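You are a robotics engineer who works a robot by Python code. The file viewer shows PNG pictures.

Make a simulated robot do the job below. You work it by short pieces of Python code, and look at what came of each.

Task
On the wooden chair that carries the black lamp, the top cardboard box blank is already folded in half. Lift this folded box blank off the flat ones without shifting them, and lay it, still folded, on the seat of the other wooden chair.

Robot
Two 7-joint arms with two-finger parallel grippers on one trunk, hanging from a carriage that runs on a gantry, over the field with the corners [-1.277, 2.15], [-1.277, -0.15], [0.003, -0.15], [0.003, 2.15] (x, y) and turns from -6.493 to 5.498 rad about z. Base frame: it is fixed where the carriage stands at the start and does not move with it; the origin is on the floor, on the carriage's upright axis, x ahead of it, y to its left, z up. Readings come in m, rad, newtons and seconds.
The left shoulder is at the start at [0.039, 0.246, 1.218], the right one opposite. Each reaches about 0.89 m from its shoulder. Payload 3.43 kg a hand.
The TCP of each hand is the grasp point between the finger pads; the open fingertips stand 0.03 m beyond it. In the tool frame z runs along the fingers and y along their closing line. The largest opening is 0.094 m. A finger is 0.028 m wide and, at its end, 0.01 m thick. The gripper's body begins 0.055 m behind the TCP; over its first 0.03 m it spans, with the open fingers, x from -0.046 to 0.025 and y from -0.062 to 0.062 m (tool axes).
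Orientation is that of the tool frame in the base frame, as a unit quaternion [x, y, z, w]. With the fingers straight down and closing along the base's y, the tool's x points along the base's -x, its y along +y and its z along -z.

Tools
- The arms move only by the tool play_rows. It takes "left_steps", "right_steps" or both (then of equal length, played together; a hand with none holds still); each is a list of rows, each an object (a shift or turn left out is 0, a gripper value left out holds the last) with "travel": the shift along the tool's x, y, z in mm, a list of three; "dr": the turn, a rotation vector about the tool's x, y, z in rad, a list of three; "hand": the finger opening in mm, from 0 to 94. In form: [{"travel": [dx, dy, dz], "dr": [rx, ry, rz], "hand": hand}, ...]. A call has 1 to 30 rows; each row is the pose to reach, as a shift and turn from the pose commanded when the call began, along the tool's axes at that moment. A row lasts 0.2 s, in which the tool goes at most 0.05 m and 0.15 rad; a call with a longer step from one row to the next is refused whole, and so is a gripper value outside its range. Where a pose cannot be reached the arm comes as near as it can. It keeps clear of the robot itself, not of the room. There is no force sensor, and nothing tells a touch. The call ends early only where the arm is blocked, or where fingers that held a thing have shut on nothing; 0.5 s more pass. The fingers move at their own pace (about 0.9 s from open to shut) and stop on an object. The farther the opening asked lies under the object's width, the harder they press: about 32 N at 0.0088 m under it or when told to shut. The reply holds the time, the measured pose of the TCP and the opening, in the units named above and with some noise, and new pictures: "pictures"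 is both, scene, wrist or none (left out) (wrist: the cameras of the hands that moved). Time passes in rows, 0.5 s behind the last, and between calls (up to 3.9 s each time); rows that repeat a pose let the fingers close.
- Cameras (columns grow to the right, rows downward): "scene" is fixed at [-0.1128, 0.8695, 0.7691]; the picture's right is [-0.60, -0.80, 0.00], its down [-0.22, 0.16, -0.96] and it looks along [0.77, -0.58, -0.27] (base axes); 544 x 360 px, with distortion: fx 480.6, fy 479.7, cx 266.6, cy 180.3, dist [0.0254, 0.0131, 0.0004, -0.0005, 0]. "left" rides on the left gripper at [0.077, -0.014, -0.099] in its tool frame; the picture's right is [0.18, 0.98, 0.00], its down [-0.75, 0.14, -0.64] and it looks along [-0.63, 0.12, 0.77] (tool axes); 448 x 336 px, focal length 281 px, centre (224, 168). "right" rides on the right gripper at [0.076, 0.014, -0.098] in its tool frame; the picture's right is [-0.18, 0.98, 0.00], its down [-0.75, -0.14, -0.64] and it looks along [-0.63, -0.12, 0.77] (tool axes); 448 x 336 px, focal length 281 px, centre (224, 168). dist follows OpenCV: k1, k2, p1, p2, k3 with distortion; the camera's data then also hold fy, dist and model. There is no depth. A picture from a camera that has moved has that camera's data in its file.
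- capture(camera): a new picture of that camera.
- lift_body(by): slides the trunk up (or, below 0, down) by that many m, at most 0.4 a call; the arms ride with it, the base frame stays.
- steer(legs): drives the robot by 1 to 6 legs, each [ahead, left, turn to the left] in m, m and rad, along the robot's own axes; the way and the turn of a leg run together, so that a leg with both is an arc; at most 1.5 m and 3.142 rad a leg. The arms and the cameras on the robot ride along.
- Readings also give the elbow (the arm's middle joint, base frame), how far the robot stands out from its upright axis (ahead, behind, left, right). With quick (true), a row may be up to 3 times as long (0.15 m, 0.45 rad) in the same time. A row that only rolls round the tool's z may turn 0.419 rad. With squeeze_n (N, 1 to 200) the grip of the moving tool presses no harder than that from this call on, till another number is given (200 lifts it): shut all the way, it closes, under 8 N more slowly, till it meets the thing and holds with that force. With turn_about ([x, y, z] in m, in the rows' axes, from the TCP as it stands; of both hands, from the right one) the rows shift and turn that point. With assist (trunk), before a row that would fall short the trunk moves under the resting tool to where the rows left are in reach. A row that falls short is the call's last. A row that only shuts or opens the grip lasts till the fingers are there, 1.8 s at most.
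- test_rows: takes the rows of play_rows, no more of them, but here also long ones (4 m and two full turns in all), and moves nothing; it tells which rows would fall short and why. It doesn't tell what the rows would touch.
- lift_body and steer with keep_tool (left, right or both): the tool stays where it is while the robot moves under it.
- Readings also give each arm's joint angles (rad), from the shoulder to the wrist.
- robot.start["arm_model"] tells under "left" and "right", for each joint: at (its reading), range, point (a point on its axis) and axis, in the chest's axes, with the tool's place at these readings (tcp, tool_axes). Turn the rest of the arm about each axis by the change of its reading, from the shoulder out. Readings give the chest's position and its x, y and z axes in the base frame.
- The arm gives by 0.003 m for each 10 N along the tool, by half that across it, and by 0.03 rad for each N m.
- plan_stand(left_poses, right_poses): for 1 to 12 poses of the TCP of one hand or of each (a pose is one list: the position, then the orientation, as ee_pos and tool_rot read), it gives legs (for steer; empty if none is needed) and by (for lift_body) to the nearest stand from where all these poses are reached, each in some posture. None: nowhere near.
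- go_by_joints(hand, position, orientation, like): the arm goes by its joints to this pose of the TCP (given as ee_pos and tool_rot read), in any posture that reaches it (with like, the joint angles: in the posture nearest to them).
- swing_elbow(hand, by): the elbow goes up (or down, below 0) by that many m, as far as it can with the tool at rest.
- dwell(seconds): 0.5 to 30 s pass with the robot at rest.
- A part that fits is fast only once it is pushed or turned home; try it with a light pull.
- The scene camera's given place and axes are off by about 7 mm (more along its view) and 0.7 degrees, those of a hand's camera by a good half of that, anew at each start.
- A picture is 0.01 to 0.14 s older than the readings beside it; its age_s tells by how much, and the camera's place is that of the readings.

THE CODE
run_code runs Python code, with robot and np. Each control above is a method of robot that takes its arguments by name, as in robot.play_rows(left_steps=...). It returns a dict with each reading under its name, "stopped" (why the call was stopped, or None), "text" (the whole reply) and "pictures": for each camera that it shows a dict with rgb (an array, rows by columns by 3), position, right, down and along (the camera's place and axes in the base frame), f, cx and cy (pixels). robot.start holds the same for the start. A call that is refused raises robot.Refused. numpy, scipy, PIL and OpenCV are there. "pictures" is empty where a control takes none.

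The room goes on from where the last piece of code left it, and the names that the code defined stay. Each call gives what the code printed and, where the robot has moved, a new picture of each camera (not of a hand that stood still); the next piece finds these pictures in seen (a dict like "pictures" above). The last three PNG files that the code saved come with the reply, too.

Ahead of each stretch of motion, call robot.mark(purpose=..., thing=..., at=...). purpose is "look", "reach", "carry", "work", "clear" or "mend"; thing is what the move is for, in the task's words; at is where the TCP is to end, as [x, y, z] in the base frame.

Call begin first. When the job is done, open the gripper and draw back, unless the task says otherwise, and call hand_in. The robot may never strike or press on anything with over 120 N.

Request:
begin()

```text
The code runs in /workdir/runs/start0.
t: 0.0
left_ee_pos: [0.3573, 0.3528, 0.7126]
left_tool_rot: [0.0, 1.0, 0.0, 0.0]
left_gripper_width: 0.0939
left_joint angles: [-0.161, -0.061, 0.332, 1.892, -0.035, -1.721, -0.302]
left_elbow: [0.0138, 0.2354, 0.8767]
right_ee_pos: [0.4622, -0.0237, 0.7237]
right_tool_rot: [0.0, 1.0, 0.0, 0.0]
right_gripper_width: 0.0937
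right_joint angles: [0.225, -0.127, -0.436, 1.442, -0.14, -1.702, 0.59]
right_elbow: [0.1425, -0.1908, 0.8946]
trunk travel left (down, up): [-0.451, 0.33]
robot x, y, heading: [0.0014, -0.0016, -0.003]
stands out: [0.517, 0.094, 0.415, 0.31]
chest position: [-0.0009, 0.0001, 1.2183]
chest axes: [[1.0, 0.0, 0.0], [0.0, 1.0, 0.0], [0.0, 0.0, 1.0]]
at 0 s; pictures: scene, right, left
```

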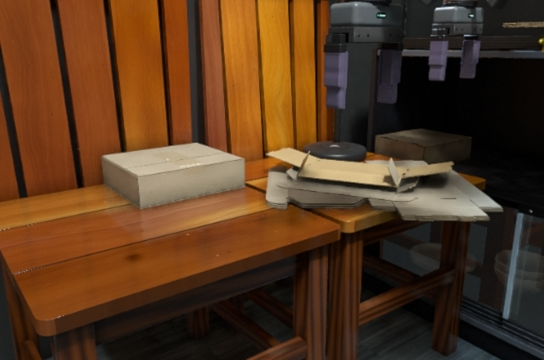

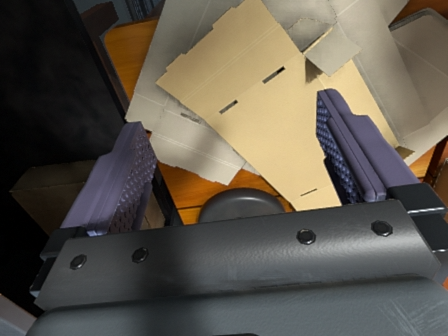

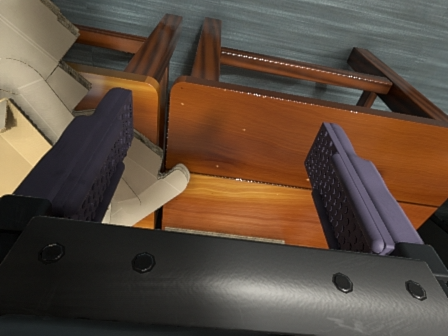

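```python
from PIL import Image
import cv2
print(robot.start.keys())
print(robot.start['text'])
for k,p in robot.start['pictures'].items():
    print(k,{a:(np.round(b,4).tolist() if not isinstance(b,(str,type(None))) else b) for a,b in p.items() if a!='rgb'})
    Image.fromarray(p['rgb']).resize((p['rgb'].shape[1]*3,p['rgb'].shape[0]*3),Image.LANCZOS).save(f's0_{k}.png')
print(robot.start['arm_model'])
```

```text
dict_keys(['stopped', 'text', 't', 'left_ee_pos', 'left_tool_rot', 'left_gripper_width', 'left_joint angles', 'left_elbow', 'right_ee_pos', 'right_tool_rot', 'right_gripper_width', 'right_joint angles', 'right_elbow', 'trunk travel left (down, up)', 'robot x, y, heading', 'stands out', 'chest position', 'chest axes', 'pictures', 'arm_model'])
t: 0.0
left_ee_pos: [0.3573, 0.3528, 0.7126]
left_tool_rot: [0.0, 1.0, 0.0, 0.0]
left_gripper_width: 0.0939
left_joint angles: [-0.161, -0.061, 0.332, 1.892, -0.035, -1.721, -0.302]
left_elbow: [0.0138, 0.2354, 0.8767]
right_ee_pos: [0.4622, -0.0237, 0.7237]
right_tool_rot: [0.0, 1.0, 0.0, 0.0]
right_gripper_width: 0.0937
right_joint angles: [0.225, -0.127, -0.436, 1.442, -0.14, -1.702, 0.59]
right_elbow: [0.1425, -0.1908, 0.8946]
trunk travel left (down, up): [-0.451, 0.33]
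robot x, y, heading: [0.0014, -0.0016, -0.003]
stands out: [0.517, 0.094, 0.415, 0.31]
chest position: [-0.0009, 0.0001, 1.2183]
chest axes: [[1.0, 0.0, 0.0], [0.0, 1.0, 0.0], [0.0, 0.0, 1.0]]
scene {'position': [-0.1128, 0.8695, 0.7691], 'right': [-0.5994, -0.8005, 0.0], 'down': [-0.2194, 0.1643, -0.9617], 'along': [0.7698, -0.5764, -0.2741], 'f': 480.6, 'cx': 266.6, 'cy': 180.3, 'fy': 479.7, 'dist': [0.0254, 0.0131, 0.0004, -0.0005, 0.0], 'model': 'radial', 'age_s': 0.134}
right {'position': [0.3869, -0.0082, 0.8221], 'right': [0.183, 0.9831, -0.0006], 'down': [0.7546, -0.1401, 0.6412], 'along': [0.6302, -0.1178, -0.7675], 'f': 280.7, 'cx': 224.0, 'cy': 168.0, 'age_s': 0.137}
left {'position': [0.2812, 0.3378, 0.8111], 'right': [-0.1841, 0.9829, 0.0007], 'down': [0.7535, 0.1407, 0.6422], 'along': [0.6311, 0.1187, -0.7665], 'f': 280.7, 'cx': 224.0, 'cy': 168.0, 'age_s': 0.106}
{'left': {'at': [-0.1604, -0.06144, 0.33179, 1.89229, -0.03543, -1.72089, -0.30194], 'range': [[-1.15192, 2.96706], [-0.40143, 2.56563], [-2.56563, 2.56563], [0.03491, 2.51327], [-1.46608, 1.46608], [-2.00713, 2.00713], [-3.00197, 3.00197]], 'point': [[0.04, 0.1732, 0.0], [0.04, 0.2462, 0.0], [0.0238, 0.2399, -0.1001], [0.0151, 0.2356, -0.3391], [0.2836, 0.3297, -0.3278], [0.3574, 0.3527, -0.3161], [0.3574, 0.3527, -0.3711]], 'axis': [[0.0, -1.0, 0.0], [0.9872, 0.0, -0.1597], [0.1594, 0.0614, 0.9853], [0.3308, -0.9437, 0.0053], [-0.1427, -0.0445, 0.9888], [0.2975, -0.9547, 0.0], [0.0, 0.0, 1.0]], 'slides': [False, False, False, False, False, False, False], 'tcp': [0.3574, 0.3527, -0.5061], 'tool_axes': [[-1.0, 0.0, 0.0], [0.0, 1.0, 0.0], [0.0, 0.0, -1.0]]}, 'right': {'at': [0.22602, -0.12741, -0.43546, 1.44234, -0.13945, -1.70205, 0.59079], 'range': [[-1.15192, 2.96706], [-0.40143, 2.56563], [-2.56563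, 2.56563], [0.03491, 2.51327], [-1.46608, 1.46608], [-2.00713, 2.00713], [-3.00197, 3.00197]], 'point': [[0.04, -0.1732, 0.0], [0.04, -0.2462, 0.0], [0.0626, -0.2333, -0.0982], [0.1426, -0.19, -0.3195], [0.3987, -0.0657, -0.3138], [0.463, -0.0225, -0.3036], [0.4631, -0.0226, -0.3586]], 'axis': [[0.0, -1.0, 0.0], [-0.9746, 0.0, -0.2241], [0.2223, 0.1271, -0.9667], [0.437, -0.8993, -0.0178], [0.1088, 0.0725, -0.9914], [0.5568, -0.8307, 0.0004], [0.0001, -0.0004, -1.0]], 'slides': [False, False, False, False, False, False, False], 'tcp': [0.4631, -0.0226, -0.4936], 'tool_axes': [[-1.0, 0.0002, -0.0001], [0.0002, 1.0, -0.0004], [0.0001, -0.0004, -1.0]]}}
at 0 s; pictures: s0_scene.png, s0_right.png, s0_left.png
```

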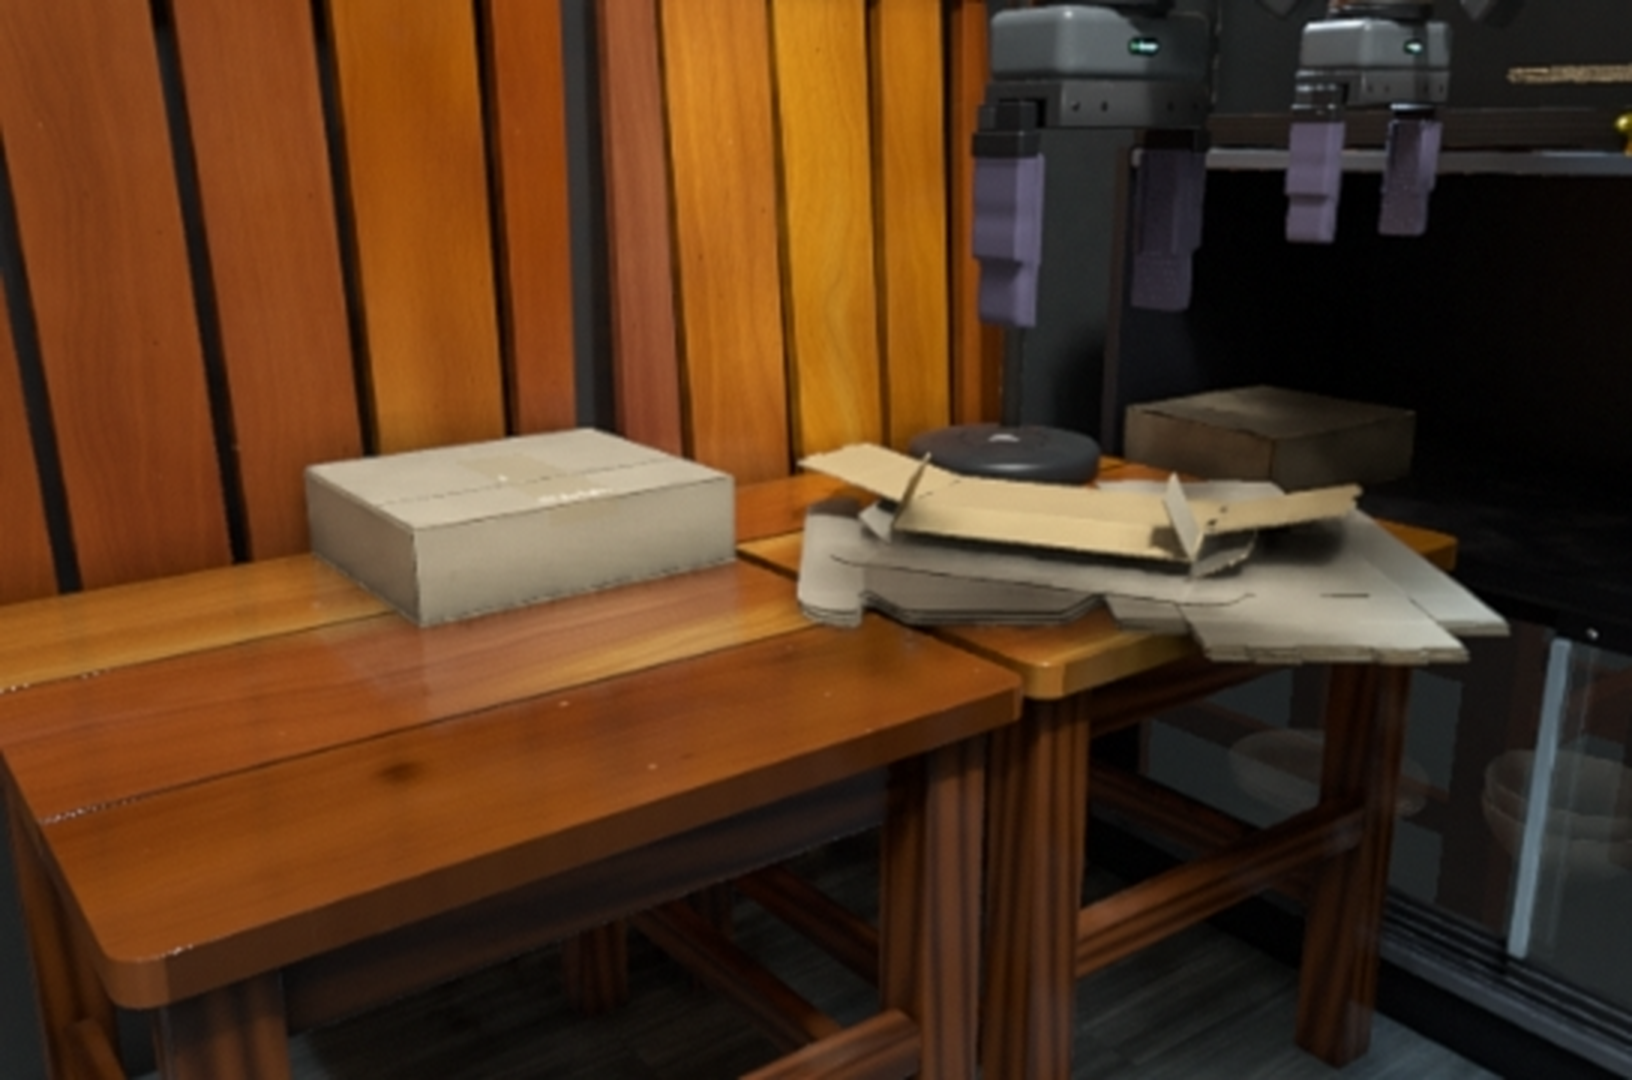

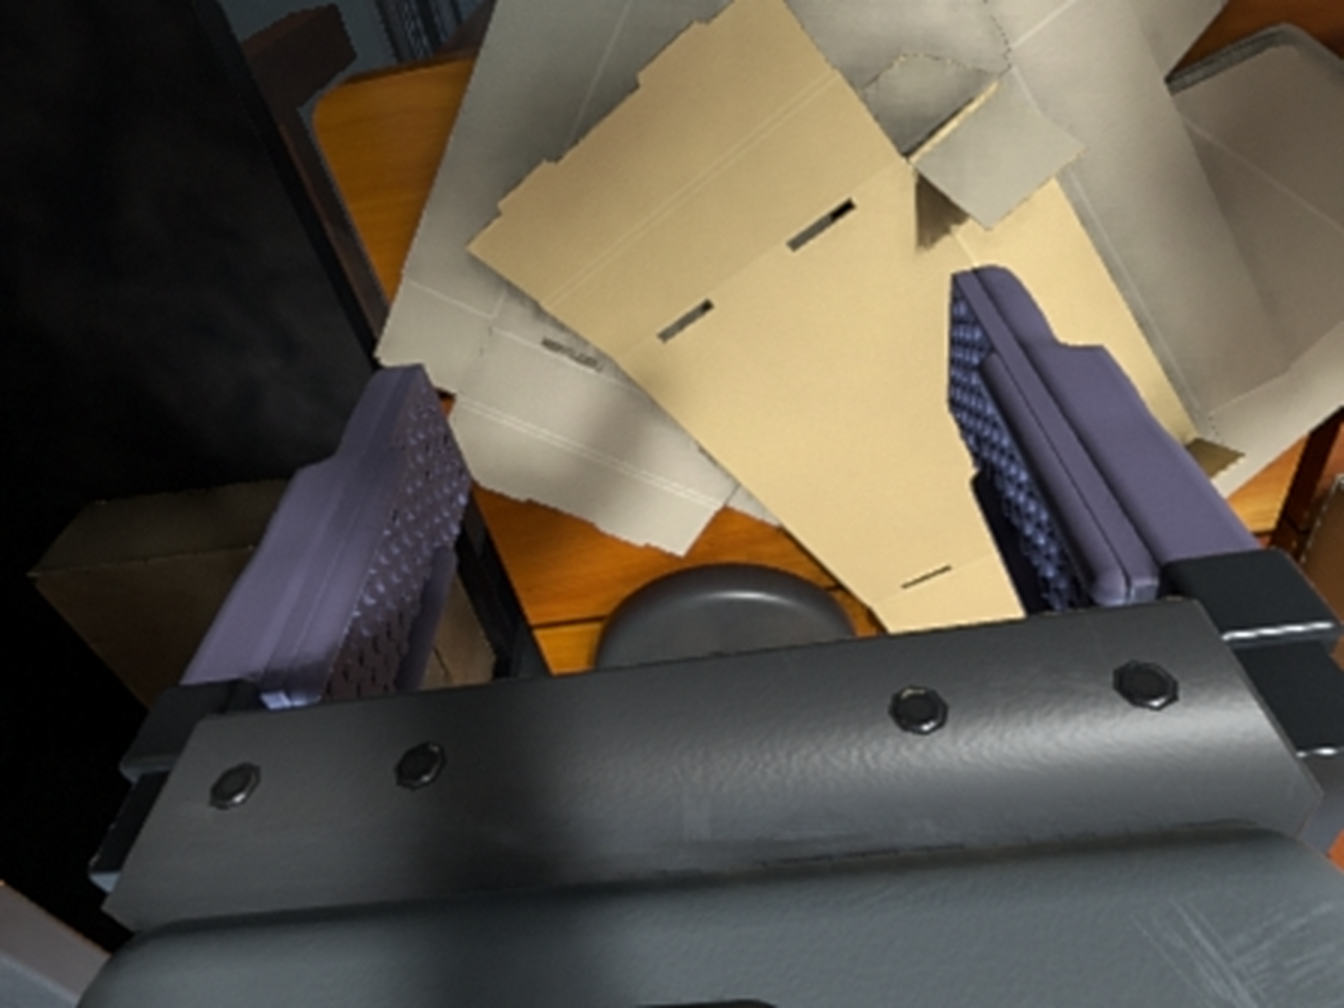

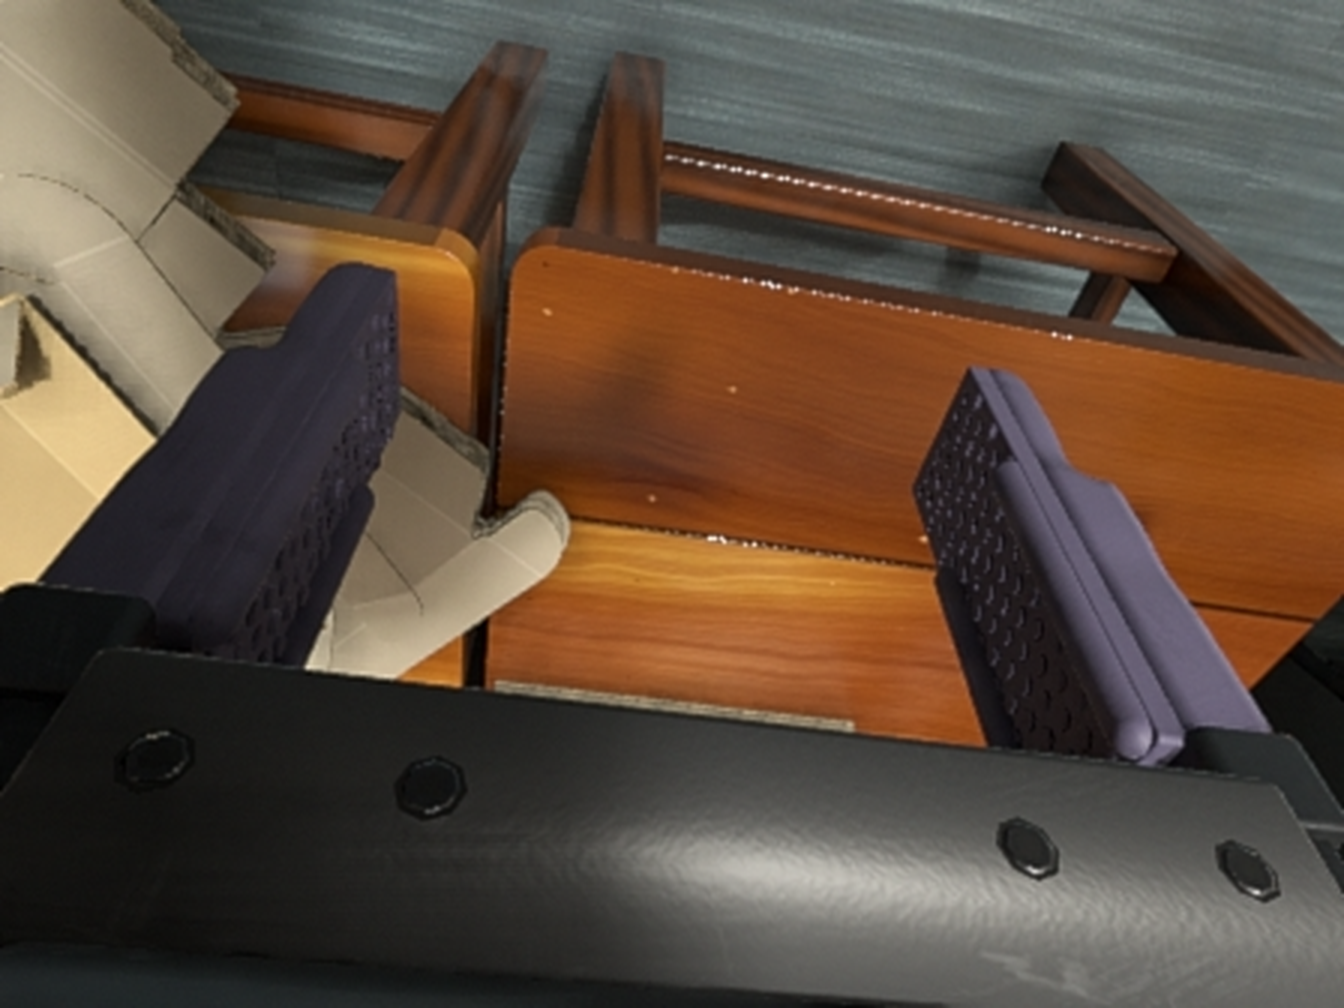

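```python
from scipy.spatial.transform import Rotation as Rot
def avg(cam,n=8):
    ps=[robot.capture(camera=cam)['pictures'][cam] for _ in range(n)]
    p=dict(ps[-1]); p['rgb']=np.clip(np.mean([q['rgb'].astype(float) for q in ps],0),0,255).astype(np.uint8)
    for k in ['position','right','down','along']:
        p[k]=np.mean([q[k] for q in ps],0)
    return p
def Kd(p):
    K=np.array([[p['f'],0,p['cx']],[0,p.get('fy',p['f']),p['cy']],[0,0,1]]);d=np.array(p.get('dist',[0]*5),float);return K,d
def ray(p,uv):
    K,d=Kd(p); x,y=cv2.undistortPoints(np.array([[uv]],float),K,d)[0,0]
    v=x*np.array(p['right'])+y*np.array(p['down'])+np.array(p['along']);return np.array(p['position']),v/np.linalg.norm(v)
def proj(p,X):
    X=np.atleast_2d(np.array(X,float))-np.array(p['position']);R=np.array([p['right'],p['down'],p['along']]);K,d=Kd(p)
    return cv2.projectPoints(X@R.T,np.zeros(3),np.zeros(3),K,d)[0][:,0]
def onz(p,uv,z):
    o,v=ray(p,uv);return o+v*(z-o[2])/v[2]
def tri(*obs):
    A=np.zeros((3,3));b=np.zeros(3)
    for p,uv in obs:
        o,v=ray(p,uv);M=np.eye(3)-np.outer(v,v);A+=M;b+=M@o
    X=np.linalg.solve(A,b)
    return X,[np.round(proj(p,X)[0]-uv,1).tolist() for p,uv in obs]
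from PIL import ImageDraw
def crop(p,box,s,name,grid=10,gam=1.0,pts=None):
    a=(255*(p['rgb']/255.)**gam).astype(np.uint8)
    im=Image.fromarray(a).crop(box).resize(((box[2]-box[0])*s,(box[3]-box[1])*s),Image.BICUBIC);d=ImageDraw.Draw(im)
    for u in range(-(-box[0]//grid)*grid,box[2],grid):
        x=(u-box[0]+.5)*s;d.line([x,0,x,8],fill='cyan');d.text((x-8,10),str(u),fill='cyan')
        for v in range(-(-box[1]//grid)*grid,box[3],grid):
            y=(v-box[1]+.5)*s;d.ellipse([x-1,y-1,x+1,y+1],fill='cyan')
    for v in range(-(-box[1]//grid)*grid,box[3],grid):
        y=(v-box[1]+.5)*s;d.line([0,y,8,y],fill='cyan');d.text((10,y-5),str(v),fill='cyan')
    if pts is not None:
        for u,v in pts:
            x=(u-box[0]+.5)*s;y=(v-box[1]+.5)*s;d.ellipse([x-3,y-3,x+3,y+3],outline='red')
    im.save(name)
S0=avg('scene');R0=avg('right');L0=avg('left')
crop(S0,(255,130,385,220),11,'a.png');crop(S0,(360,130,510,230),10,'b.png');crop(R0,(140,0,448,220),5,'c.png',20)
```

```text
at 0 s; pictures: a.png, b.png, c.png
```

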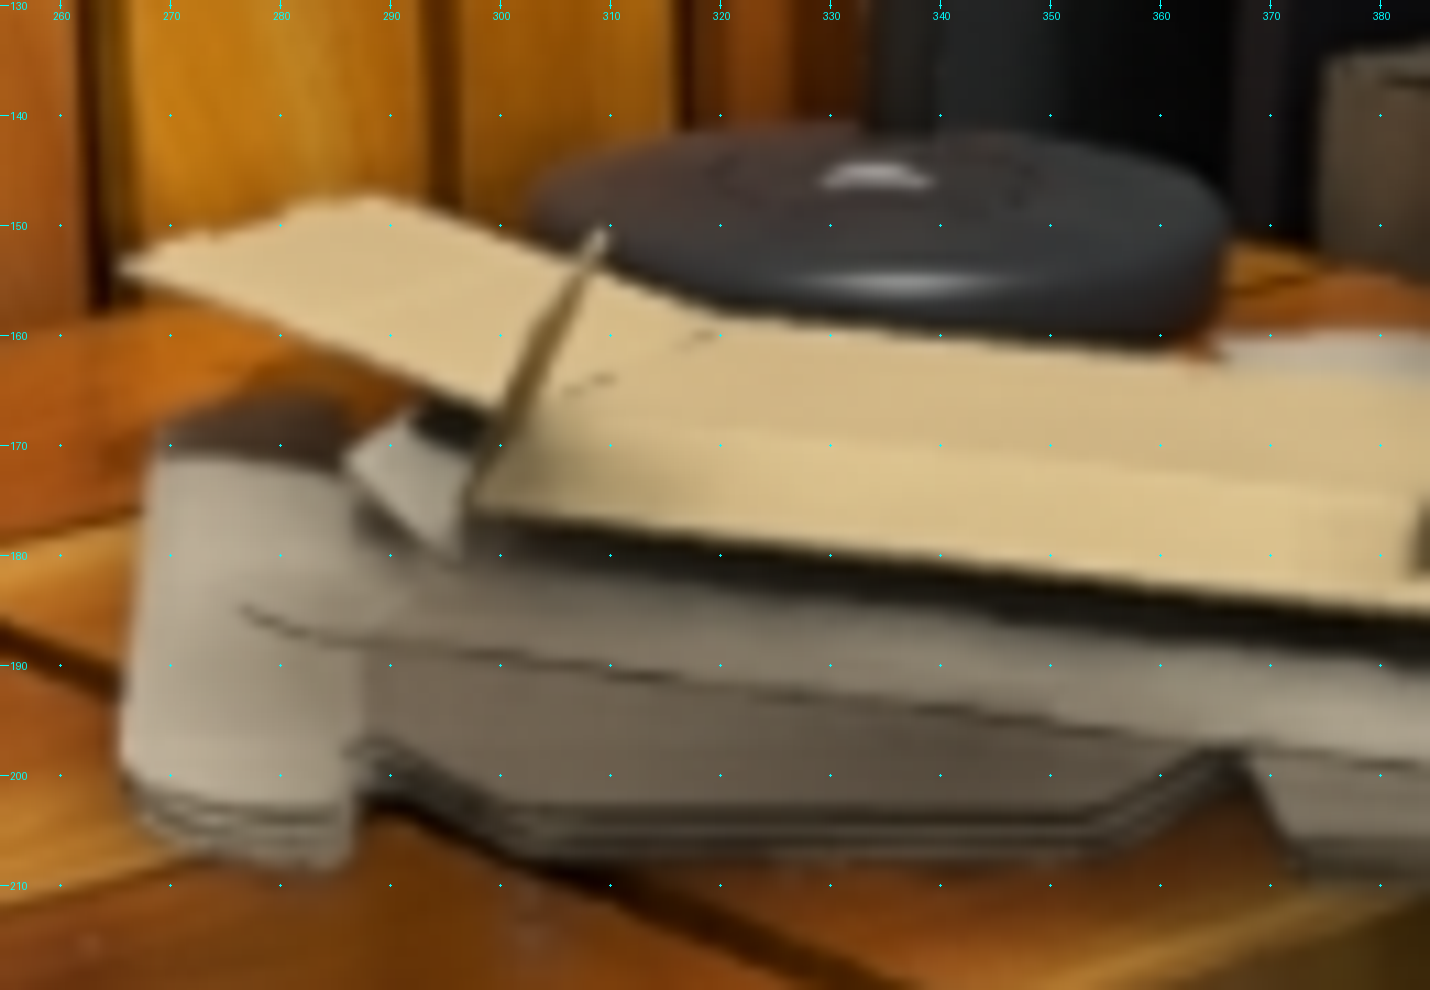

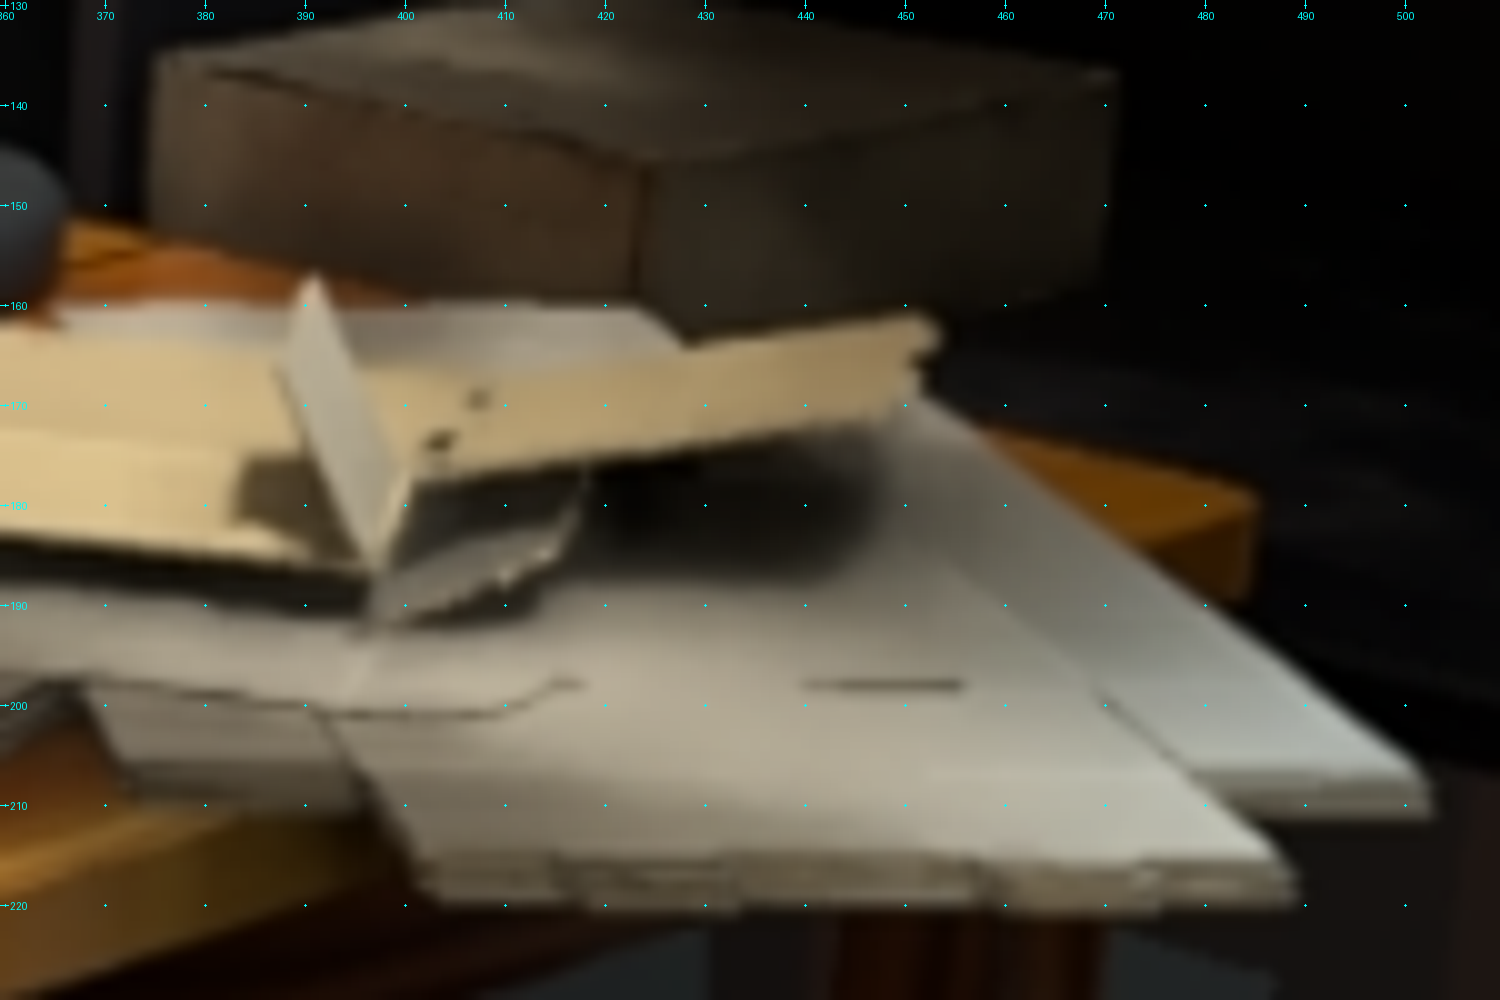

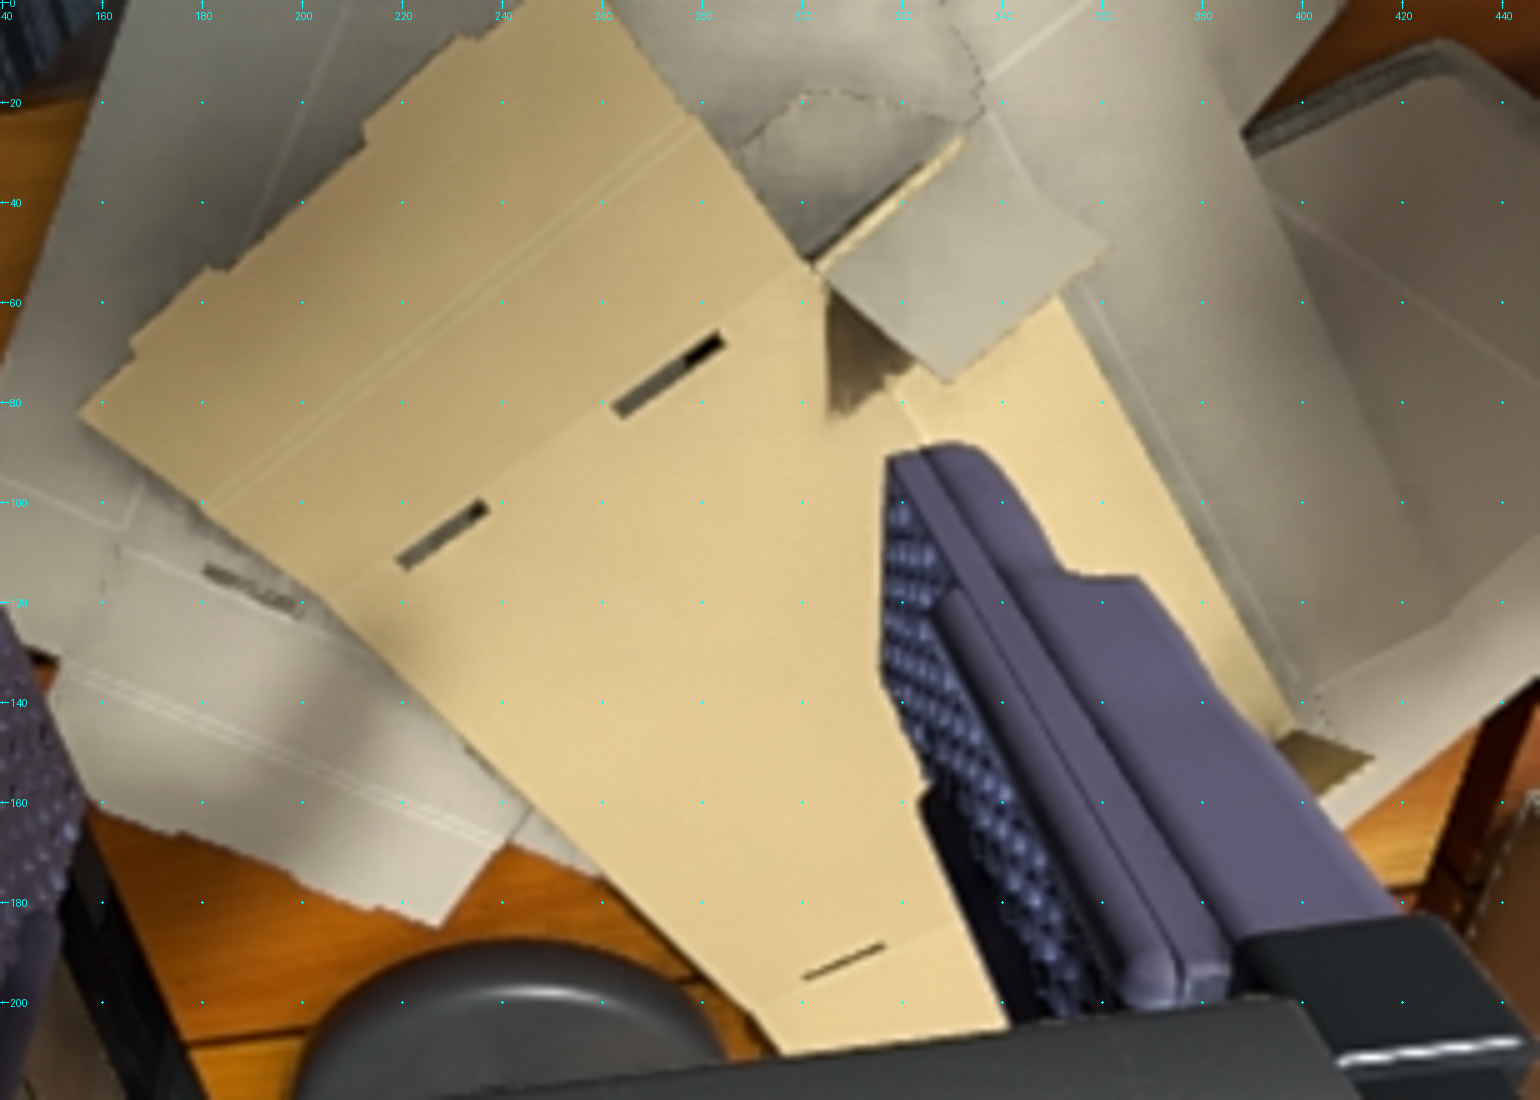

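```python
crop(L0,(0,0,220,240),6,'a.png',20);crop(S0,(0,130,350,345),4,'b.png',20)
for n,s,r in [('wing far corner',(451.5,161),(155,82)),('slot1',(407.3,169.3),(228,106.5)),('slot2',(403.3,173.6),(273,74.5)),('tab tipA',(391,156.5),(361.5,48.5)),('tab tipB',(387.3,166),(329,76)),
 ('tab root out',(397,186.5),(333,27)),('tab root in',(400.5,177),(303,54)),('far tab root',(297,175.5),(398,145.5)),('far tab tip',(309.3,150),(414.5,151)),('far slot',(318,160),(308.5,192)),('far hinge corner',(321,158),(289.5,201)),('near hinge corner',(410,166),(205,119)),('flat corner',(365,160),(227,185))]:
    X,e=tri((S0,s),(R0,r));print(n,X.round(4),e)
```

```text
wing far corner [ 0.4979 -0.1128  0.5093] [[-1.9, -0.5], [-2.7, -3.0]]
slot1 [ 0.5563 -0.0359  0.4892] [[-0.8, -0.4], [-0.9, -1.2]]
slot2 [0.5215 0.0242 0.4962] [[-0.8, -0.4], [-1.0, -1.4]]
tab tipA [0.4921 0.1032 0.5496] [[0.4, 0.2], [0.5, 0.7]]
tab tipB [0.5221 0.0806 0.5226] [[-1.3, -0.8], [-1.6, -2.4]]
tab root out [0.4834 0.0928 0.4883] [[-1.0, -0.5], [-1.2, -1.9]]
tab root in [0.5028 0.0584 0.4985] [[-1.0, -0.5], [-1.2, -1.8]]
far tab root [0.6686 0.1991 0.4863] [[0.4, 0.5], [0.6, 0.8]]
far tab tip [0.6375 0.1887 0.5447] [[1.7, 2.1], [3.0, 3.8]]
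far slot [0.7395 0.0704 0.4892] [[0.5, 0.6], [0.6, 0.9]]
far hinge corner [0.761  0.0393 0.4853] [[0.7, 0.8], [0.8, 1.3]]
near hinge corner [ 0.5716 -0.0689  0.4881] [[0.0, 0.0], [0.0, 0.0]]
flat corner [ 0.7068 -0.063   0.4779] [[-0.1, -0.1], [-0.1, -0.1]]
at 0 s; pictures: a.png, b.png
```

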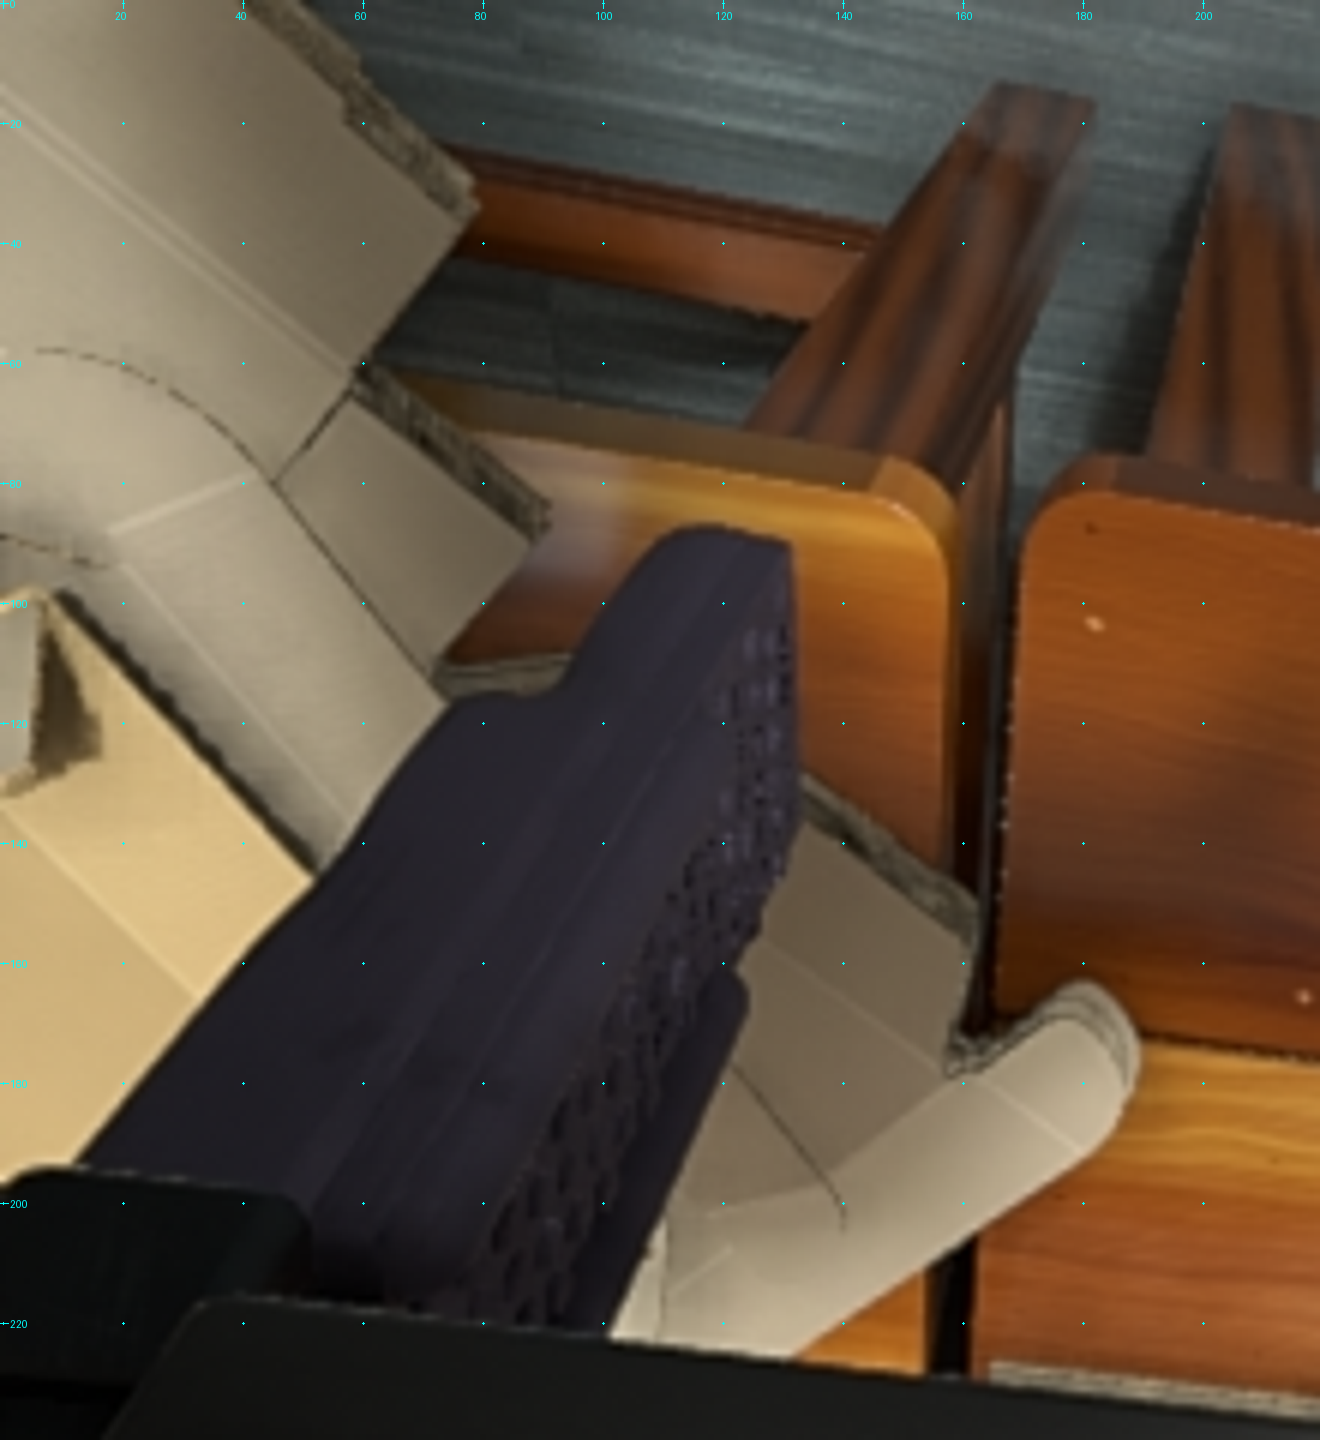

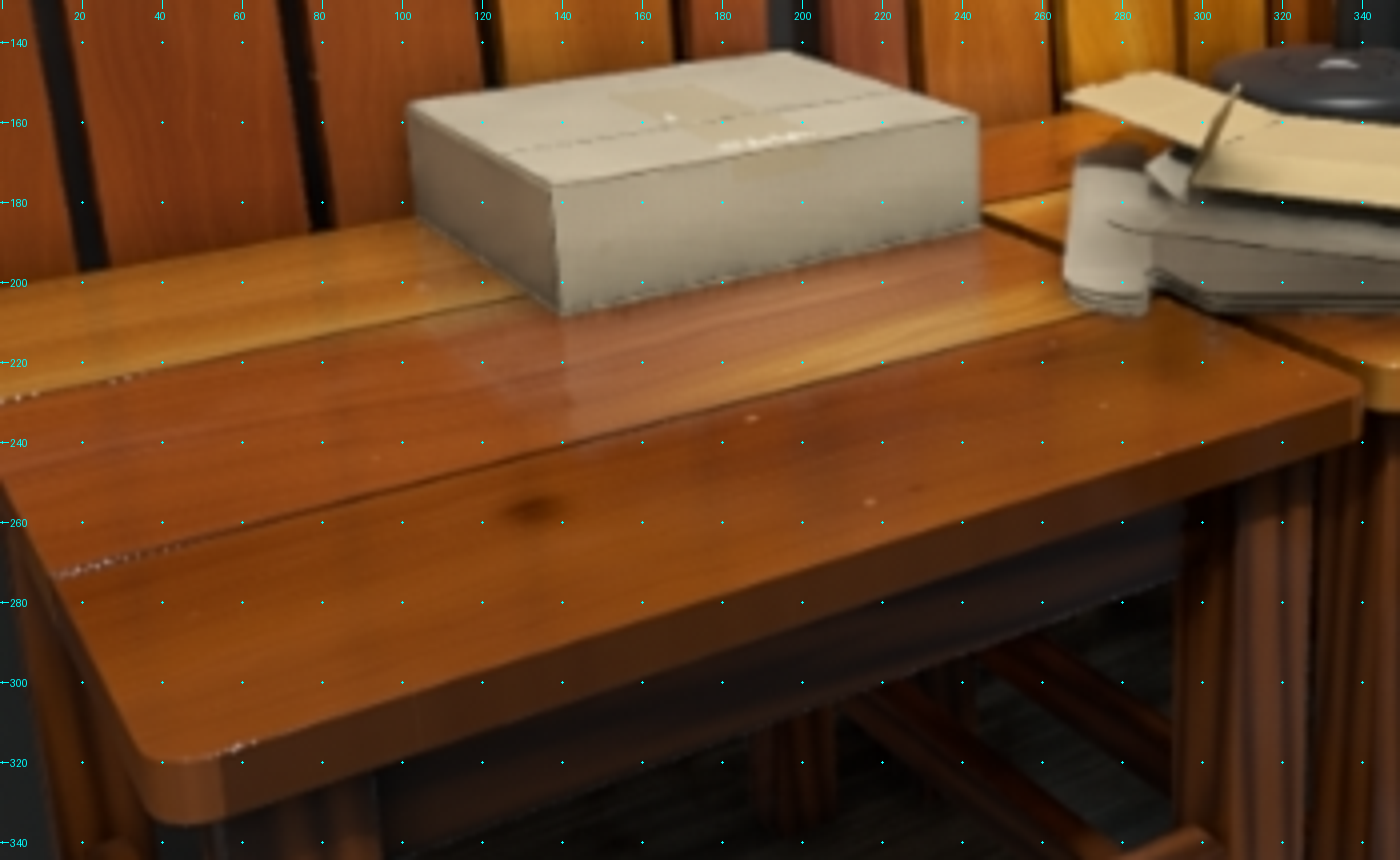

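```python
from scipy.optimize import least_squares
obs={
'wingfar':{'S':(451.5,161),'R':(155,82)},'slot1':{'S':(407.3,169.3),'R':(228,106.5)},'slot2':{'S':(403.3,173.6),'R':(273,74.5)},
'tipA':{'S':(391,156.5),'R':(361.5,48.5)},'tipB':{'S':(387.3,166),'R':(329,76)},'rootout':{'S':(397,186.5),'R':(333,27),'L':(6.5,98)},
'rootin':{'S':(400.5,177),'R':(303,54)},'farroot':{'S':(297,175.5),'R':(398,145.5)},'farslot':{'S':(318,160),'R':(308.5,192)},
'farhinge':{'S':(321,158),'R':(289.5,201)},'flatc':{'S':(365,160),'R':(227,185)},
'dot1':{'S':(325,222.7),'L':(181.7,103.3)},'dot2':{'S':(262.5,215.3),'L':(216.8,165.5)},'dot3':{'S':(275.3,230.7),'L':(243.7,129.3)},'dot4':{'S':(187.3,233.8),'L':(307.3,179.5)},
'flat2':{'S':(401.5,214.8),'L':(77,36.5)},'flat3':{'S':(371.5,205.3),'L':(88.5,90)},'lowroot':{'S':(397.7,193.5),'L':(17,88.5),'R':(336.5,16)},
'lowout':{'S':(392,200.5),'L':(44,79)},'notch':{'S':(367.5,197),'L':(71,111),'R':(389,30)}
}
cams0={'S':S0,'R':R0,'L':L0}
for n,o in obs.items():
    X,e=tri(*[(cams0[c],uv) for c,uv in o.items()]);print(n,X.round(4),e)
def adj(p,x):
    q=dict(p);R=Rot.from_rotvec(x[3:6]).as_matrix();q['position']=np.array(p['position'])+x[:3]
    for k in ['right','down','along']:q[k]=R@np.array(p[k])
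    return q
def ortho(p,z,name,xr=(0.25,0.95),yr=(-0.3,0.85),s=1200):
    xs=np.arange(xr[1],xr[0],-1/s);ys=np.arange(yr[1],yr[0],-1/s)
    X,Y=np.meshgrid(xs,ys,indexing='ij');P=np.stack([X,Y,np.full_like(X,z)],-1).reshape(-1,3)
    Q=(P-np.array(p['position']))@np.array([p['right'],p['down'],p['along']]).T
    K,d=Kd(p);x=Q[:,0]/Q[:,2];y=Q[:,1]/Q[:,2];r=x*x+y*y;k=1+d[0]*r+d[1]*r*r
    u=(K[0,0]*x*k+K[0,2]).reshape(X.shape);v=(K[1,1]*y*k+K[1,2]).reshape(X.shape);u[Q[:,2].reshape(X.shape)<=0]=-9
    im=Image.fromarray(cv2.remap(p['rgb'],u.astype('f4'),v.astype('f4'),cv2.INTER_CUBIC));d=ImageDraw.Draw(im)
    for x in np.arange(np.ceil(xr[0]*20)/20,xr[1],.05):
        d.text((2,(xr[1]-x)*s-5),f'{x:.2f}',fill='cyan')
        for y in np.arange(np.ceil(yr[0]*20)/20,yr[1],.05):
            a=(yr[1]-y)*s;b=(xr[1]-x)*s;d.ellipse([a-1,b-1,a+1,b+1],fill='cyan');d.text((a-10,2),f'{y:.2f}',fill='cyan')
    if name: im.save(name)
    return im
ortho(S0,0.46,'a.png');ortho(L0,0.46,'b.png');ortho(R0,0.485,'c.png')
```

```text
wingfar [ 0.4979 -0.1128  0.5093] [[-1.9, -0.5], [-2.7, -3.0]]
slot1 [ 0.5563 -0.0359  0.4892] [[-0.8, -0.4], [-0.9, -1.2]]
slot2 [0.5215 0.0242 0.4962] [[-0.8, -0.4], [-1.0, -1.4]]
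tipA [0.4921 0.1032 0.5496] [[0.4, 0.2], [0.5, 0.7]]
tipB [0.5221 0.0806 0.5226] [[-1.3, -0.8], [-1.6, -2.4]]
rootout [0.4848 0.0954 0.4864] [[-2.5, 0.4], [0.7, -1.4], [-4.7, -1.8]]
rootin [0.5028 0.0584 0.4985] [[-1.0, -0.5], [-1.2, -1.8]]
farroot [0.6686 0.1991 0.4863] [[0.4, 0.5], [0.6, 0.8]]
farslot [0.7395 0.0704 0.4892] [[0.5, 0.6], [0.6, 0.9]]
farhinge [0.761  0.0393 0.4853] [[0.7, 0.8], [0.8, 1.3]]
flatc [ 0.7068 -0.063   0.4779] [[-0.1, -0.1], [-0.1, -0.1]]
dot1 [0.4621 0.3132 0.4662] [[-1.2, -0.5], [-0.8, -1.6]]
dot2 [0.5597 0.3777 0.4661] [[-1.0, -0.8], [-0.6, -1.4]]
dot3 [0.4869 0.4044 0.4653] [[-1.1, -0.7], [-0.6, -1.5]]
dot4 [0.5621 0.5301 0.4662] [[-0.8, -0.8], [-0.5, -1.1]]
flat2 [0.3971 0.1892 0.4724] [[-2.0, -0.3], [-2.3, -3.1]]
flat3 [0.4604 0.1959 0.4748] [[-1.5, -0.4], [-1.5, -2.0]]
lowroot [0.4769 0.1025 0.4742] [[-2.8, 0.7], [-5.2, -1.4], [0.9, -2.2]]
lowout [0.4551 0.1436 0.4752] [[-1.7, -0.3], [-2.0, -2.4]]
notch [0.5017 0.1636 0.4719] [[-2.5, 0.8], [-4.3, 0.5], [1.3, -3.6]]
at 0 s; pictures: a.png, b.png, c.png
```

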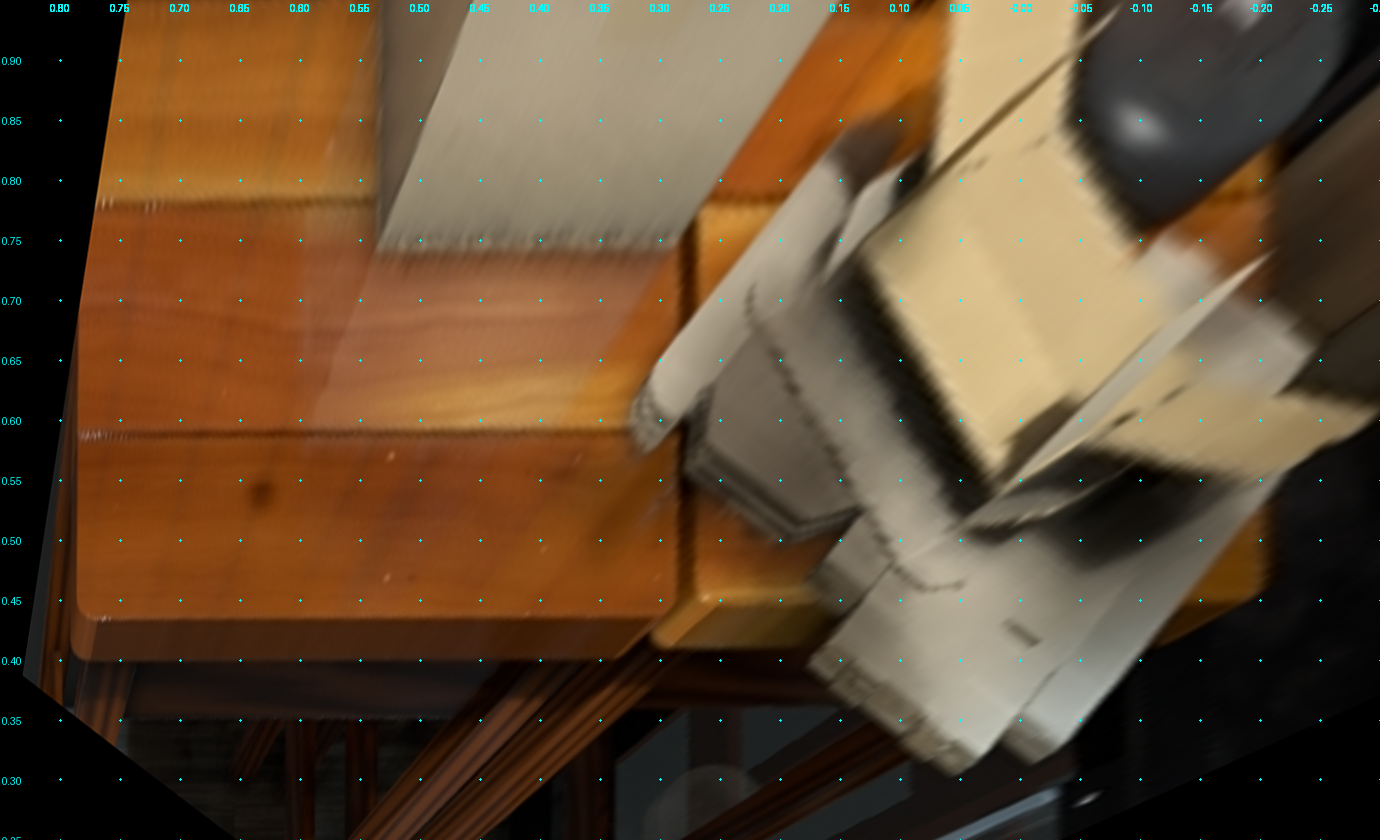

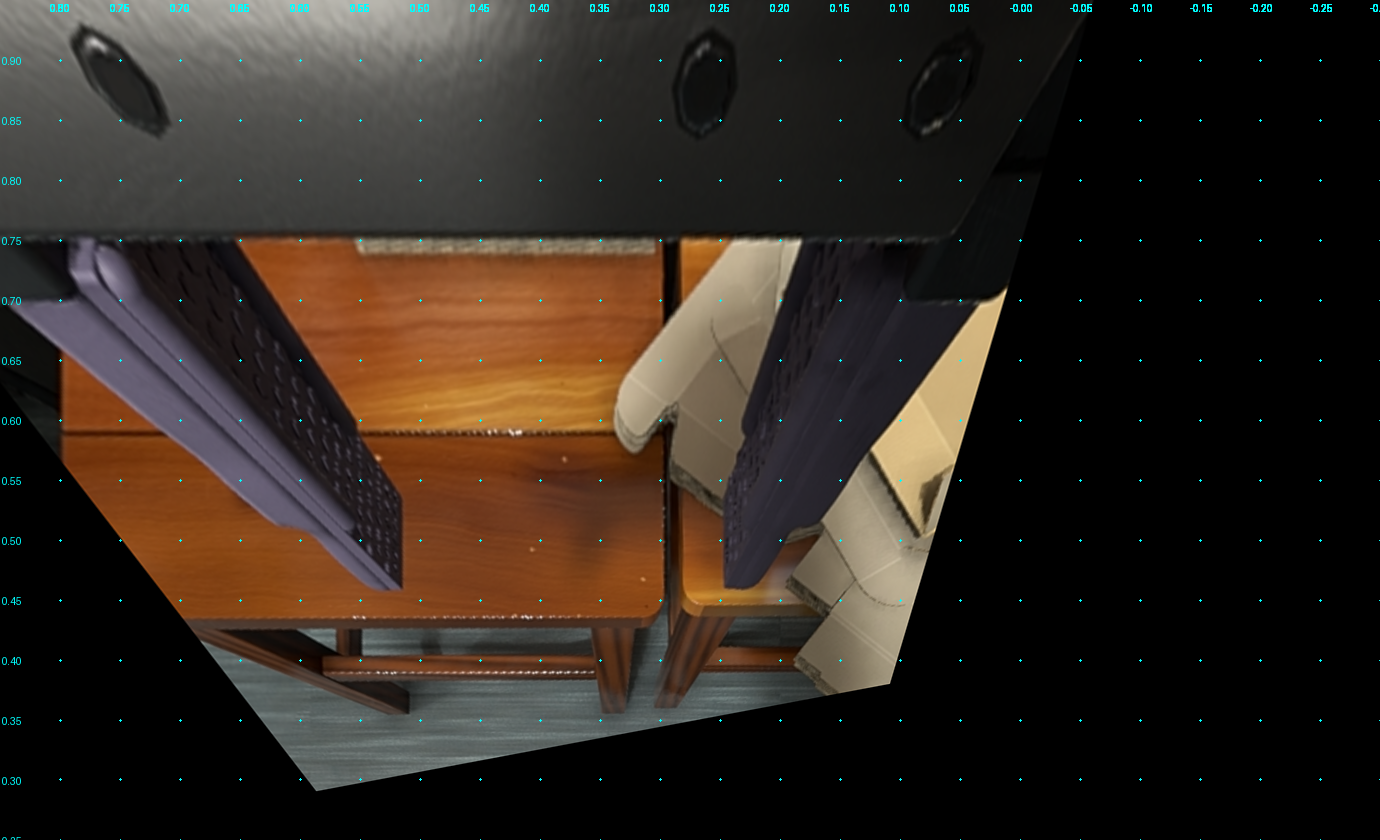

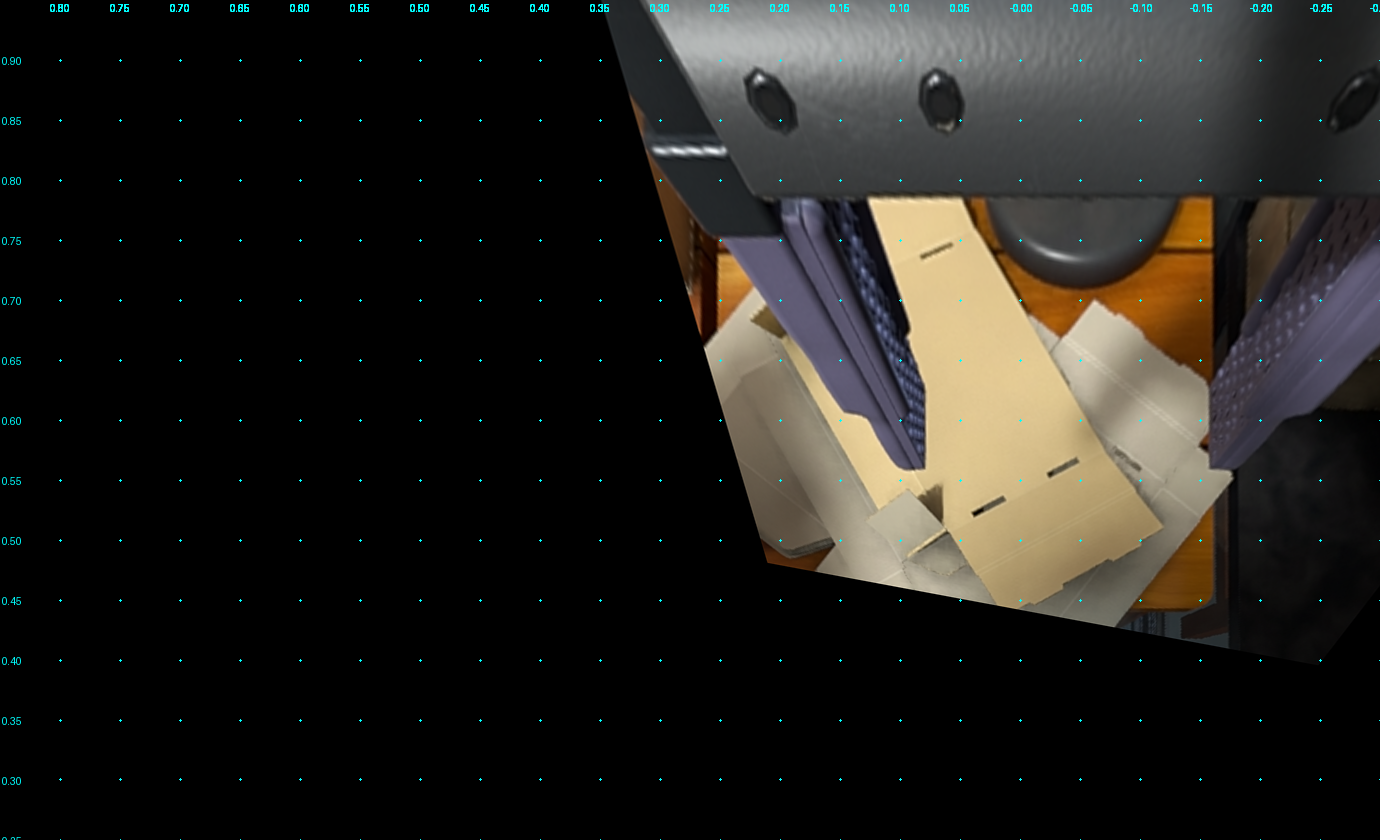

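```python
crop(S0,(380,150,460,205),18,'a.png',5,gam=0.55);crop(R0,(260,0,370,80),13,'b.png',10,gam=1.3);crop(S0,(315,0,495,120),8,'c.png',10,gam=0.6,
 pts=proj(S0,[np.array(robot.start[h+'_ee_pos'])+[a,b,-0.03] for h in ['left','right'] for a in (-.014,.014) for b in (-.057,-.047,.047,.057)]))
print(tri((S0,(415,184.5)),(R0,(301,18.5))))
print(tri((S0,(450.5,170.5)),(R0,(255,-9))))
```

```text
(array([0.46720803, 0.05773563, 0.49048863]), [[-1.5, -0.6], [-1.7, -2.7]])
(array([0.42570708, 0.00875218, 0.52175872]), [[-3.4, -0.8], [-4.4, -6.8]])
at 0 s; pictures: a.png, b.png, c.png
```

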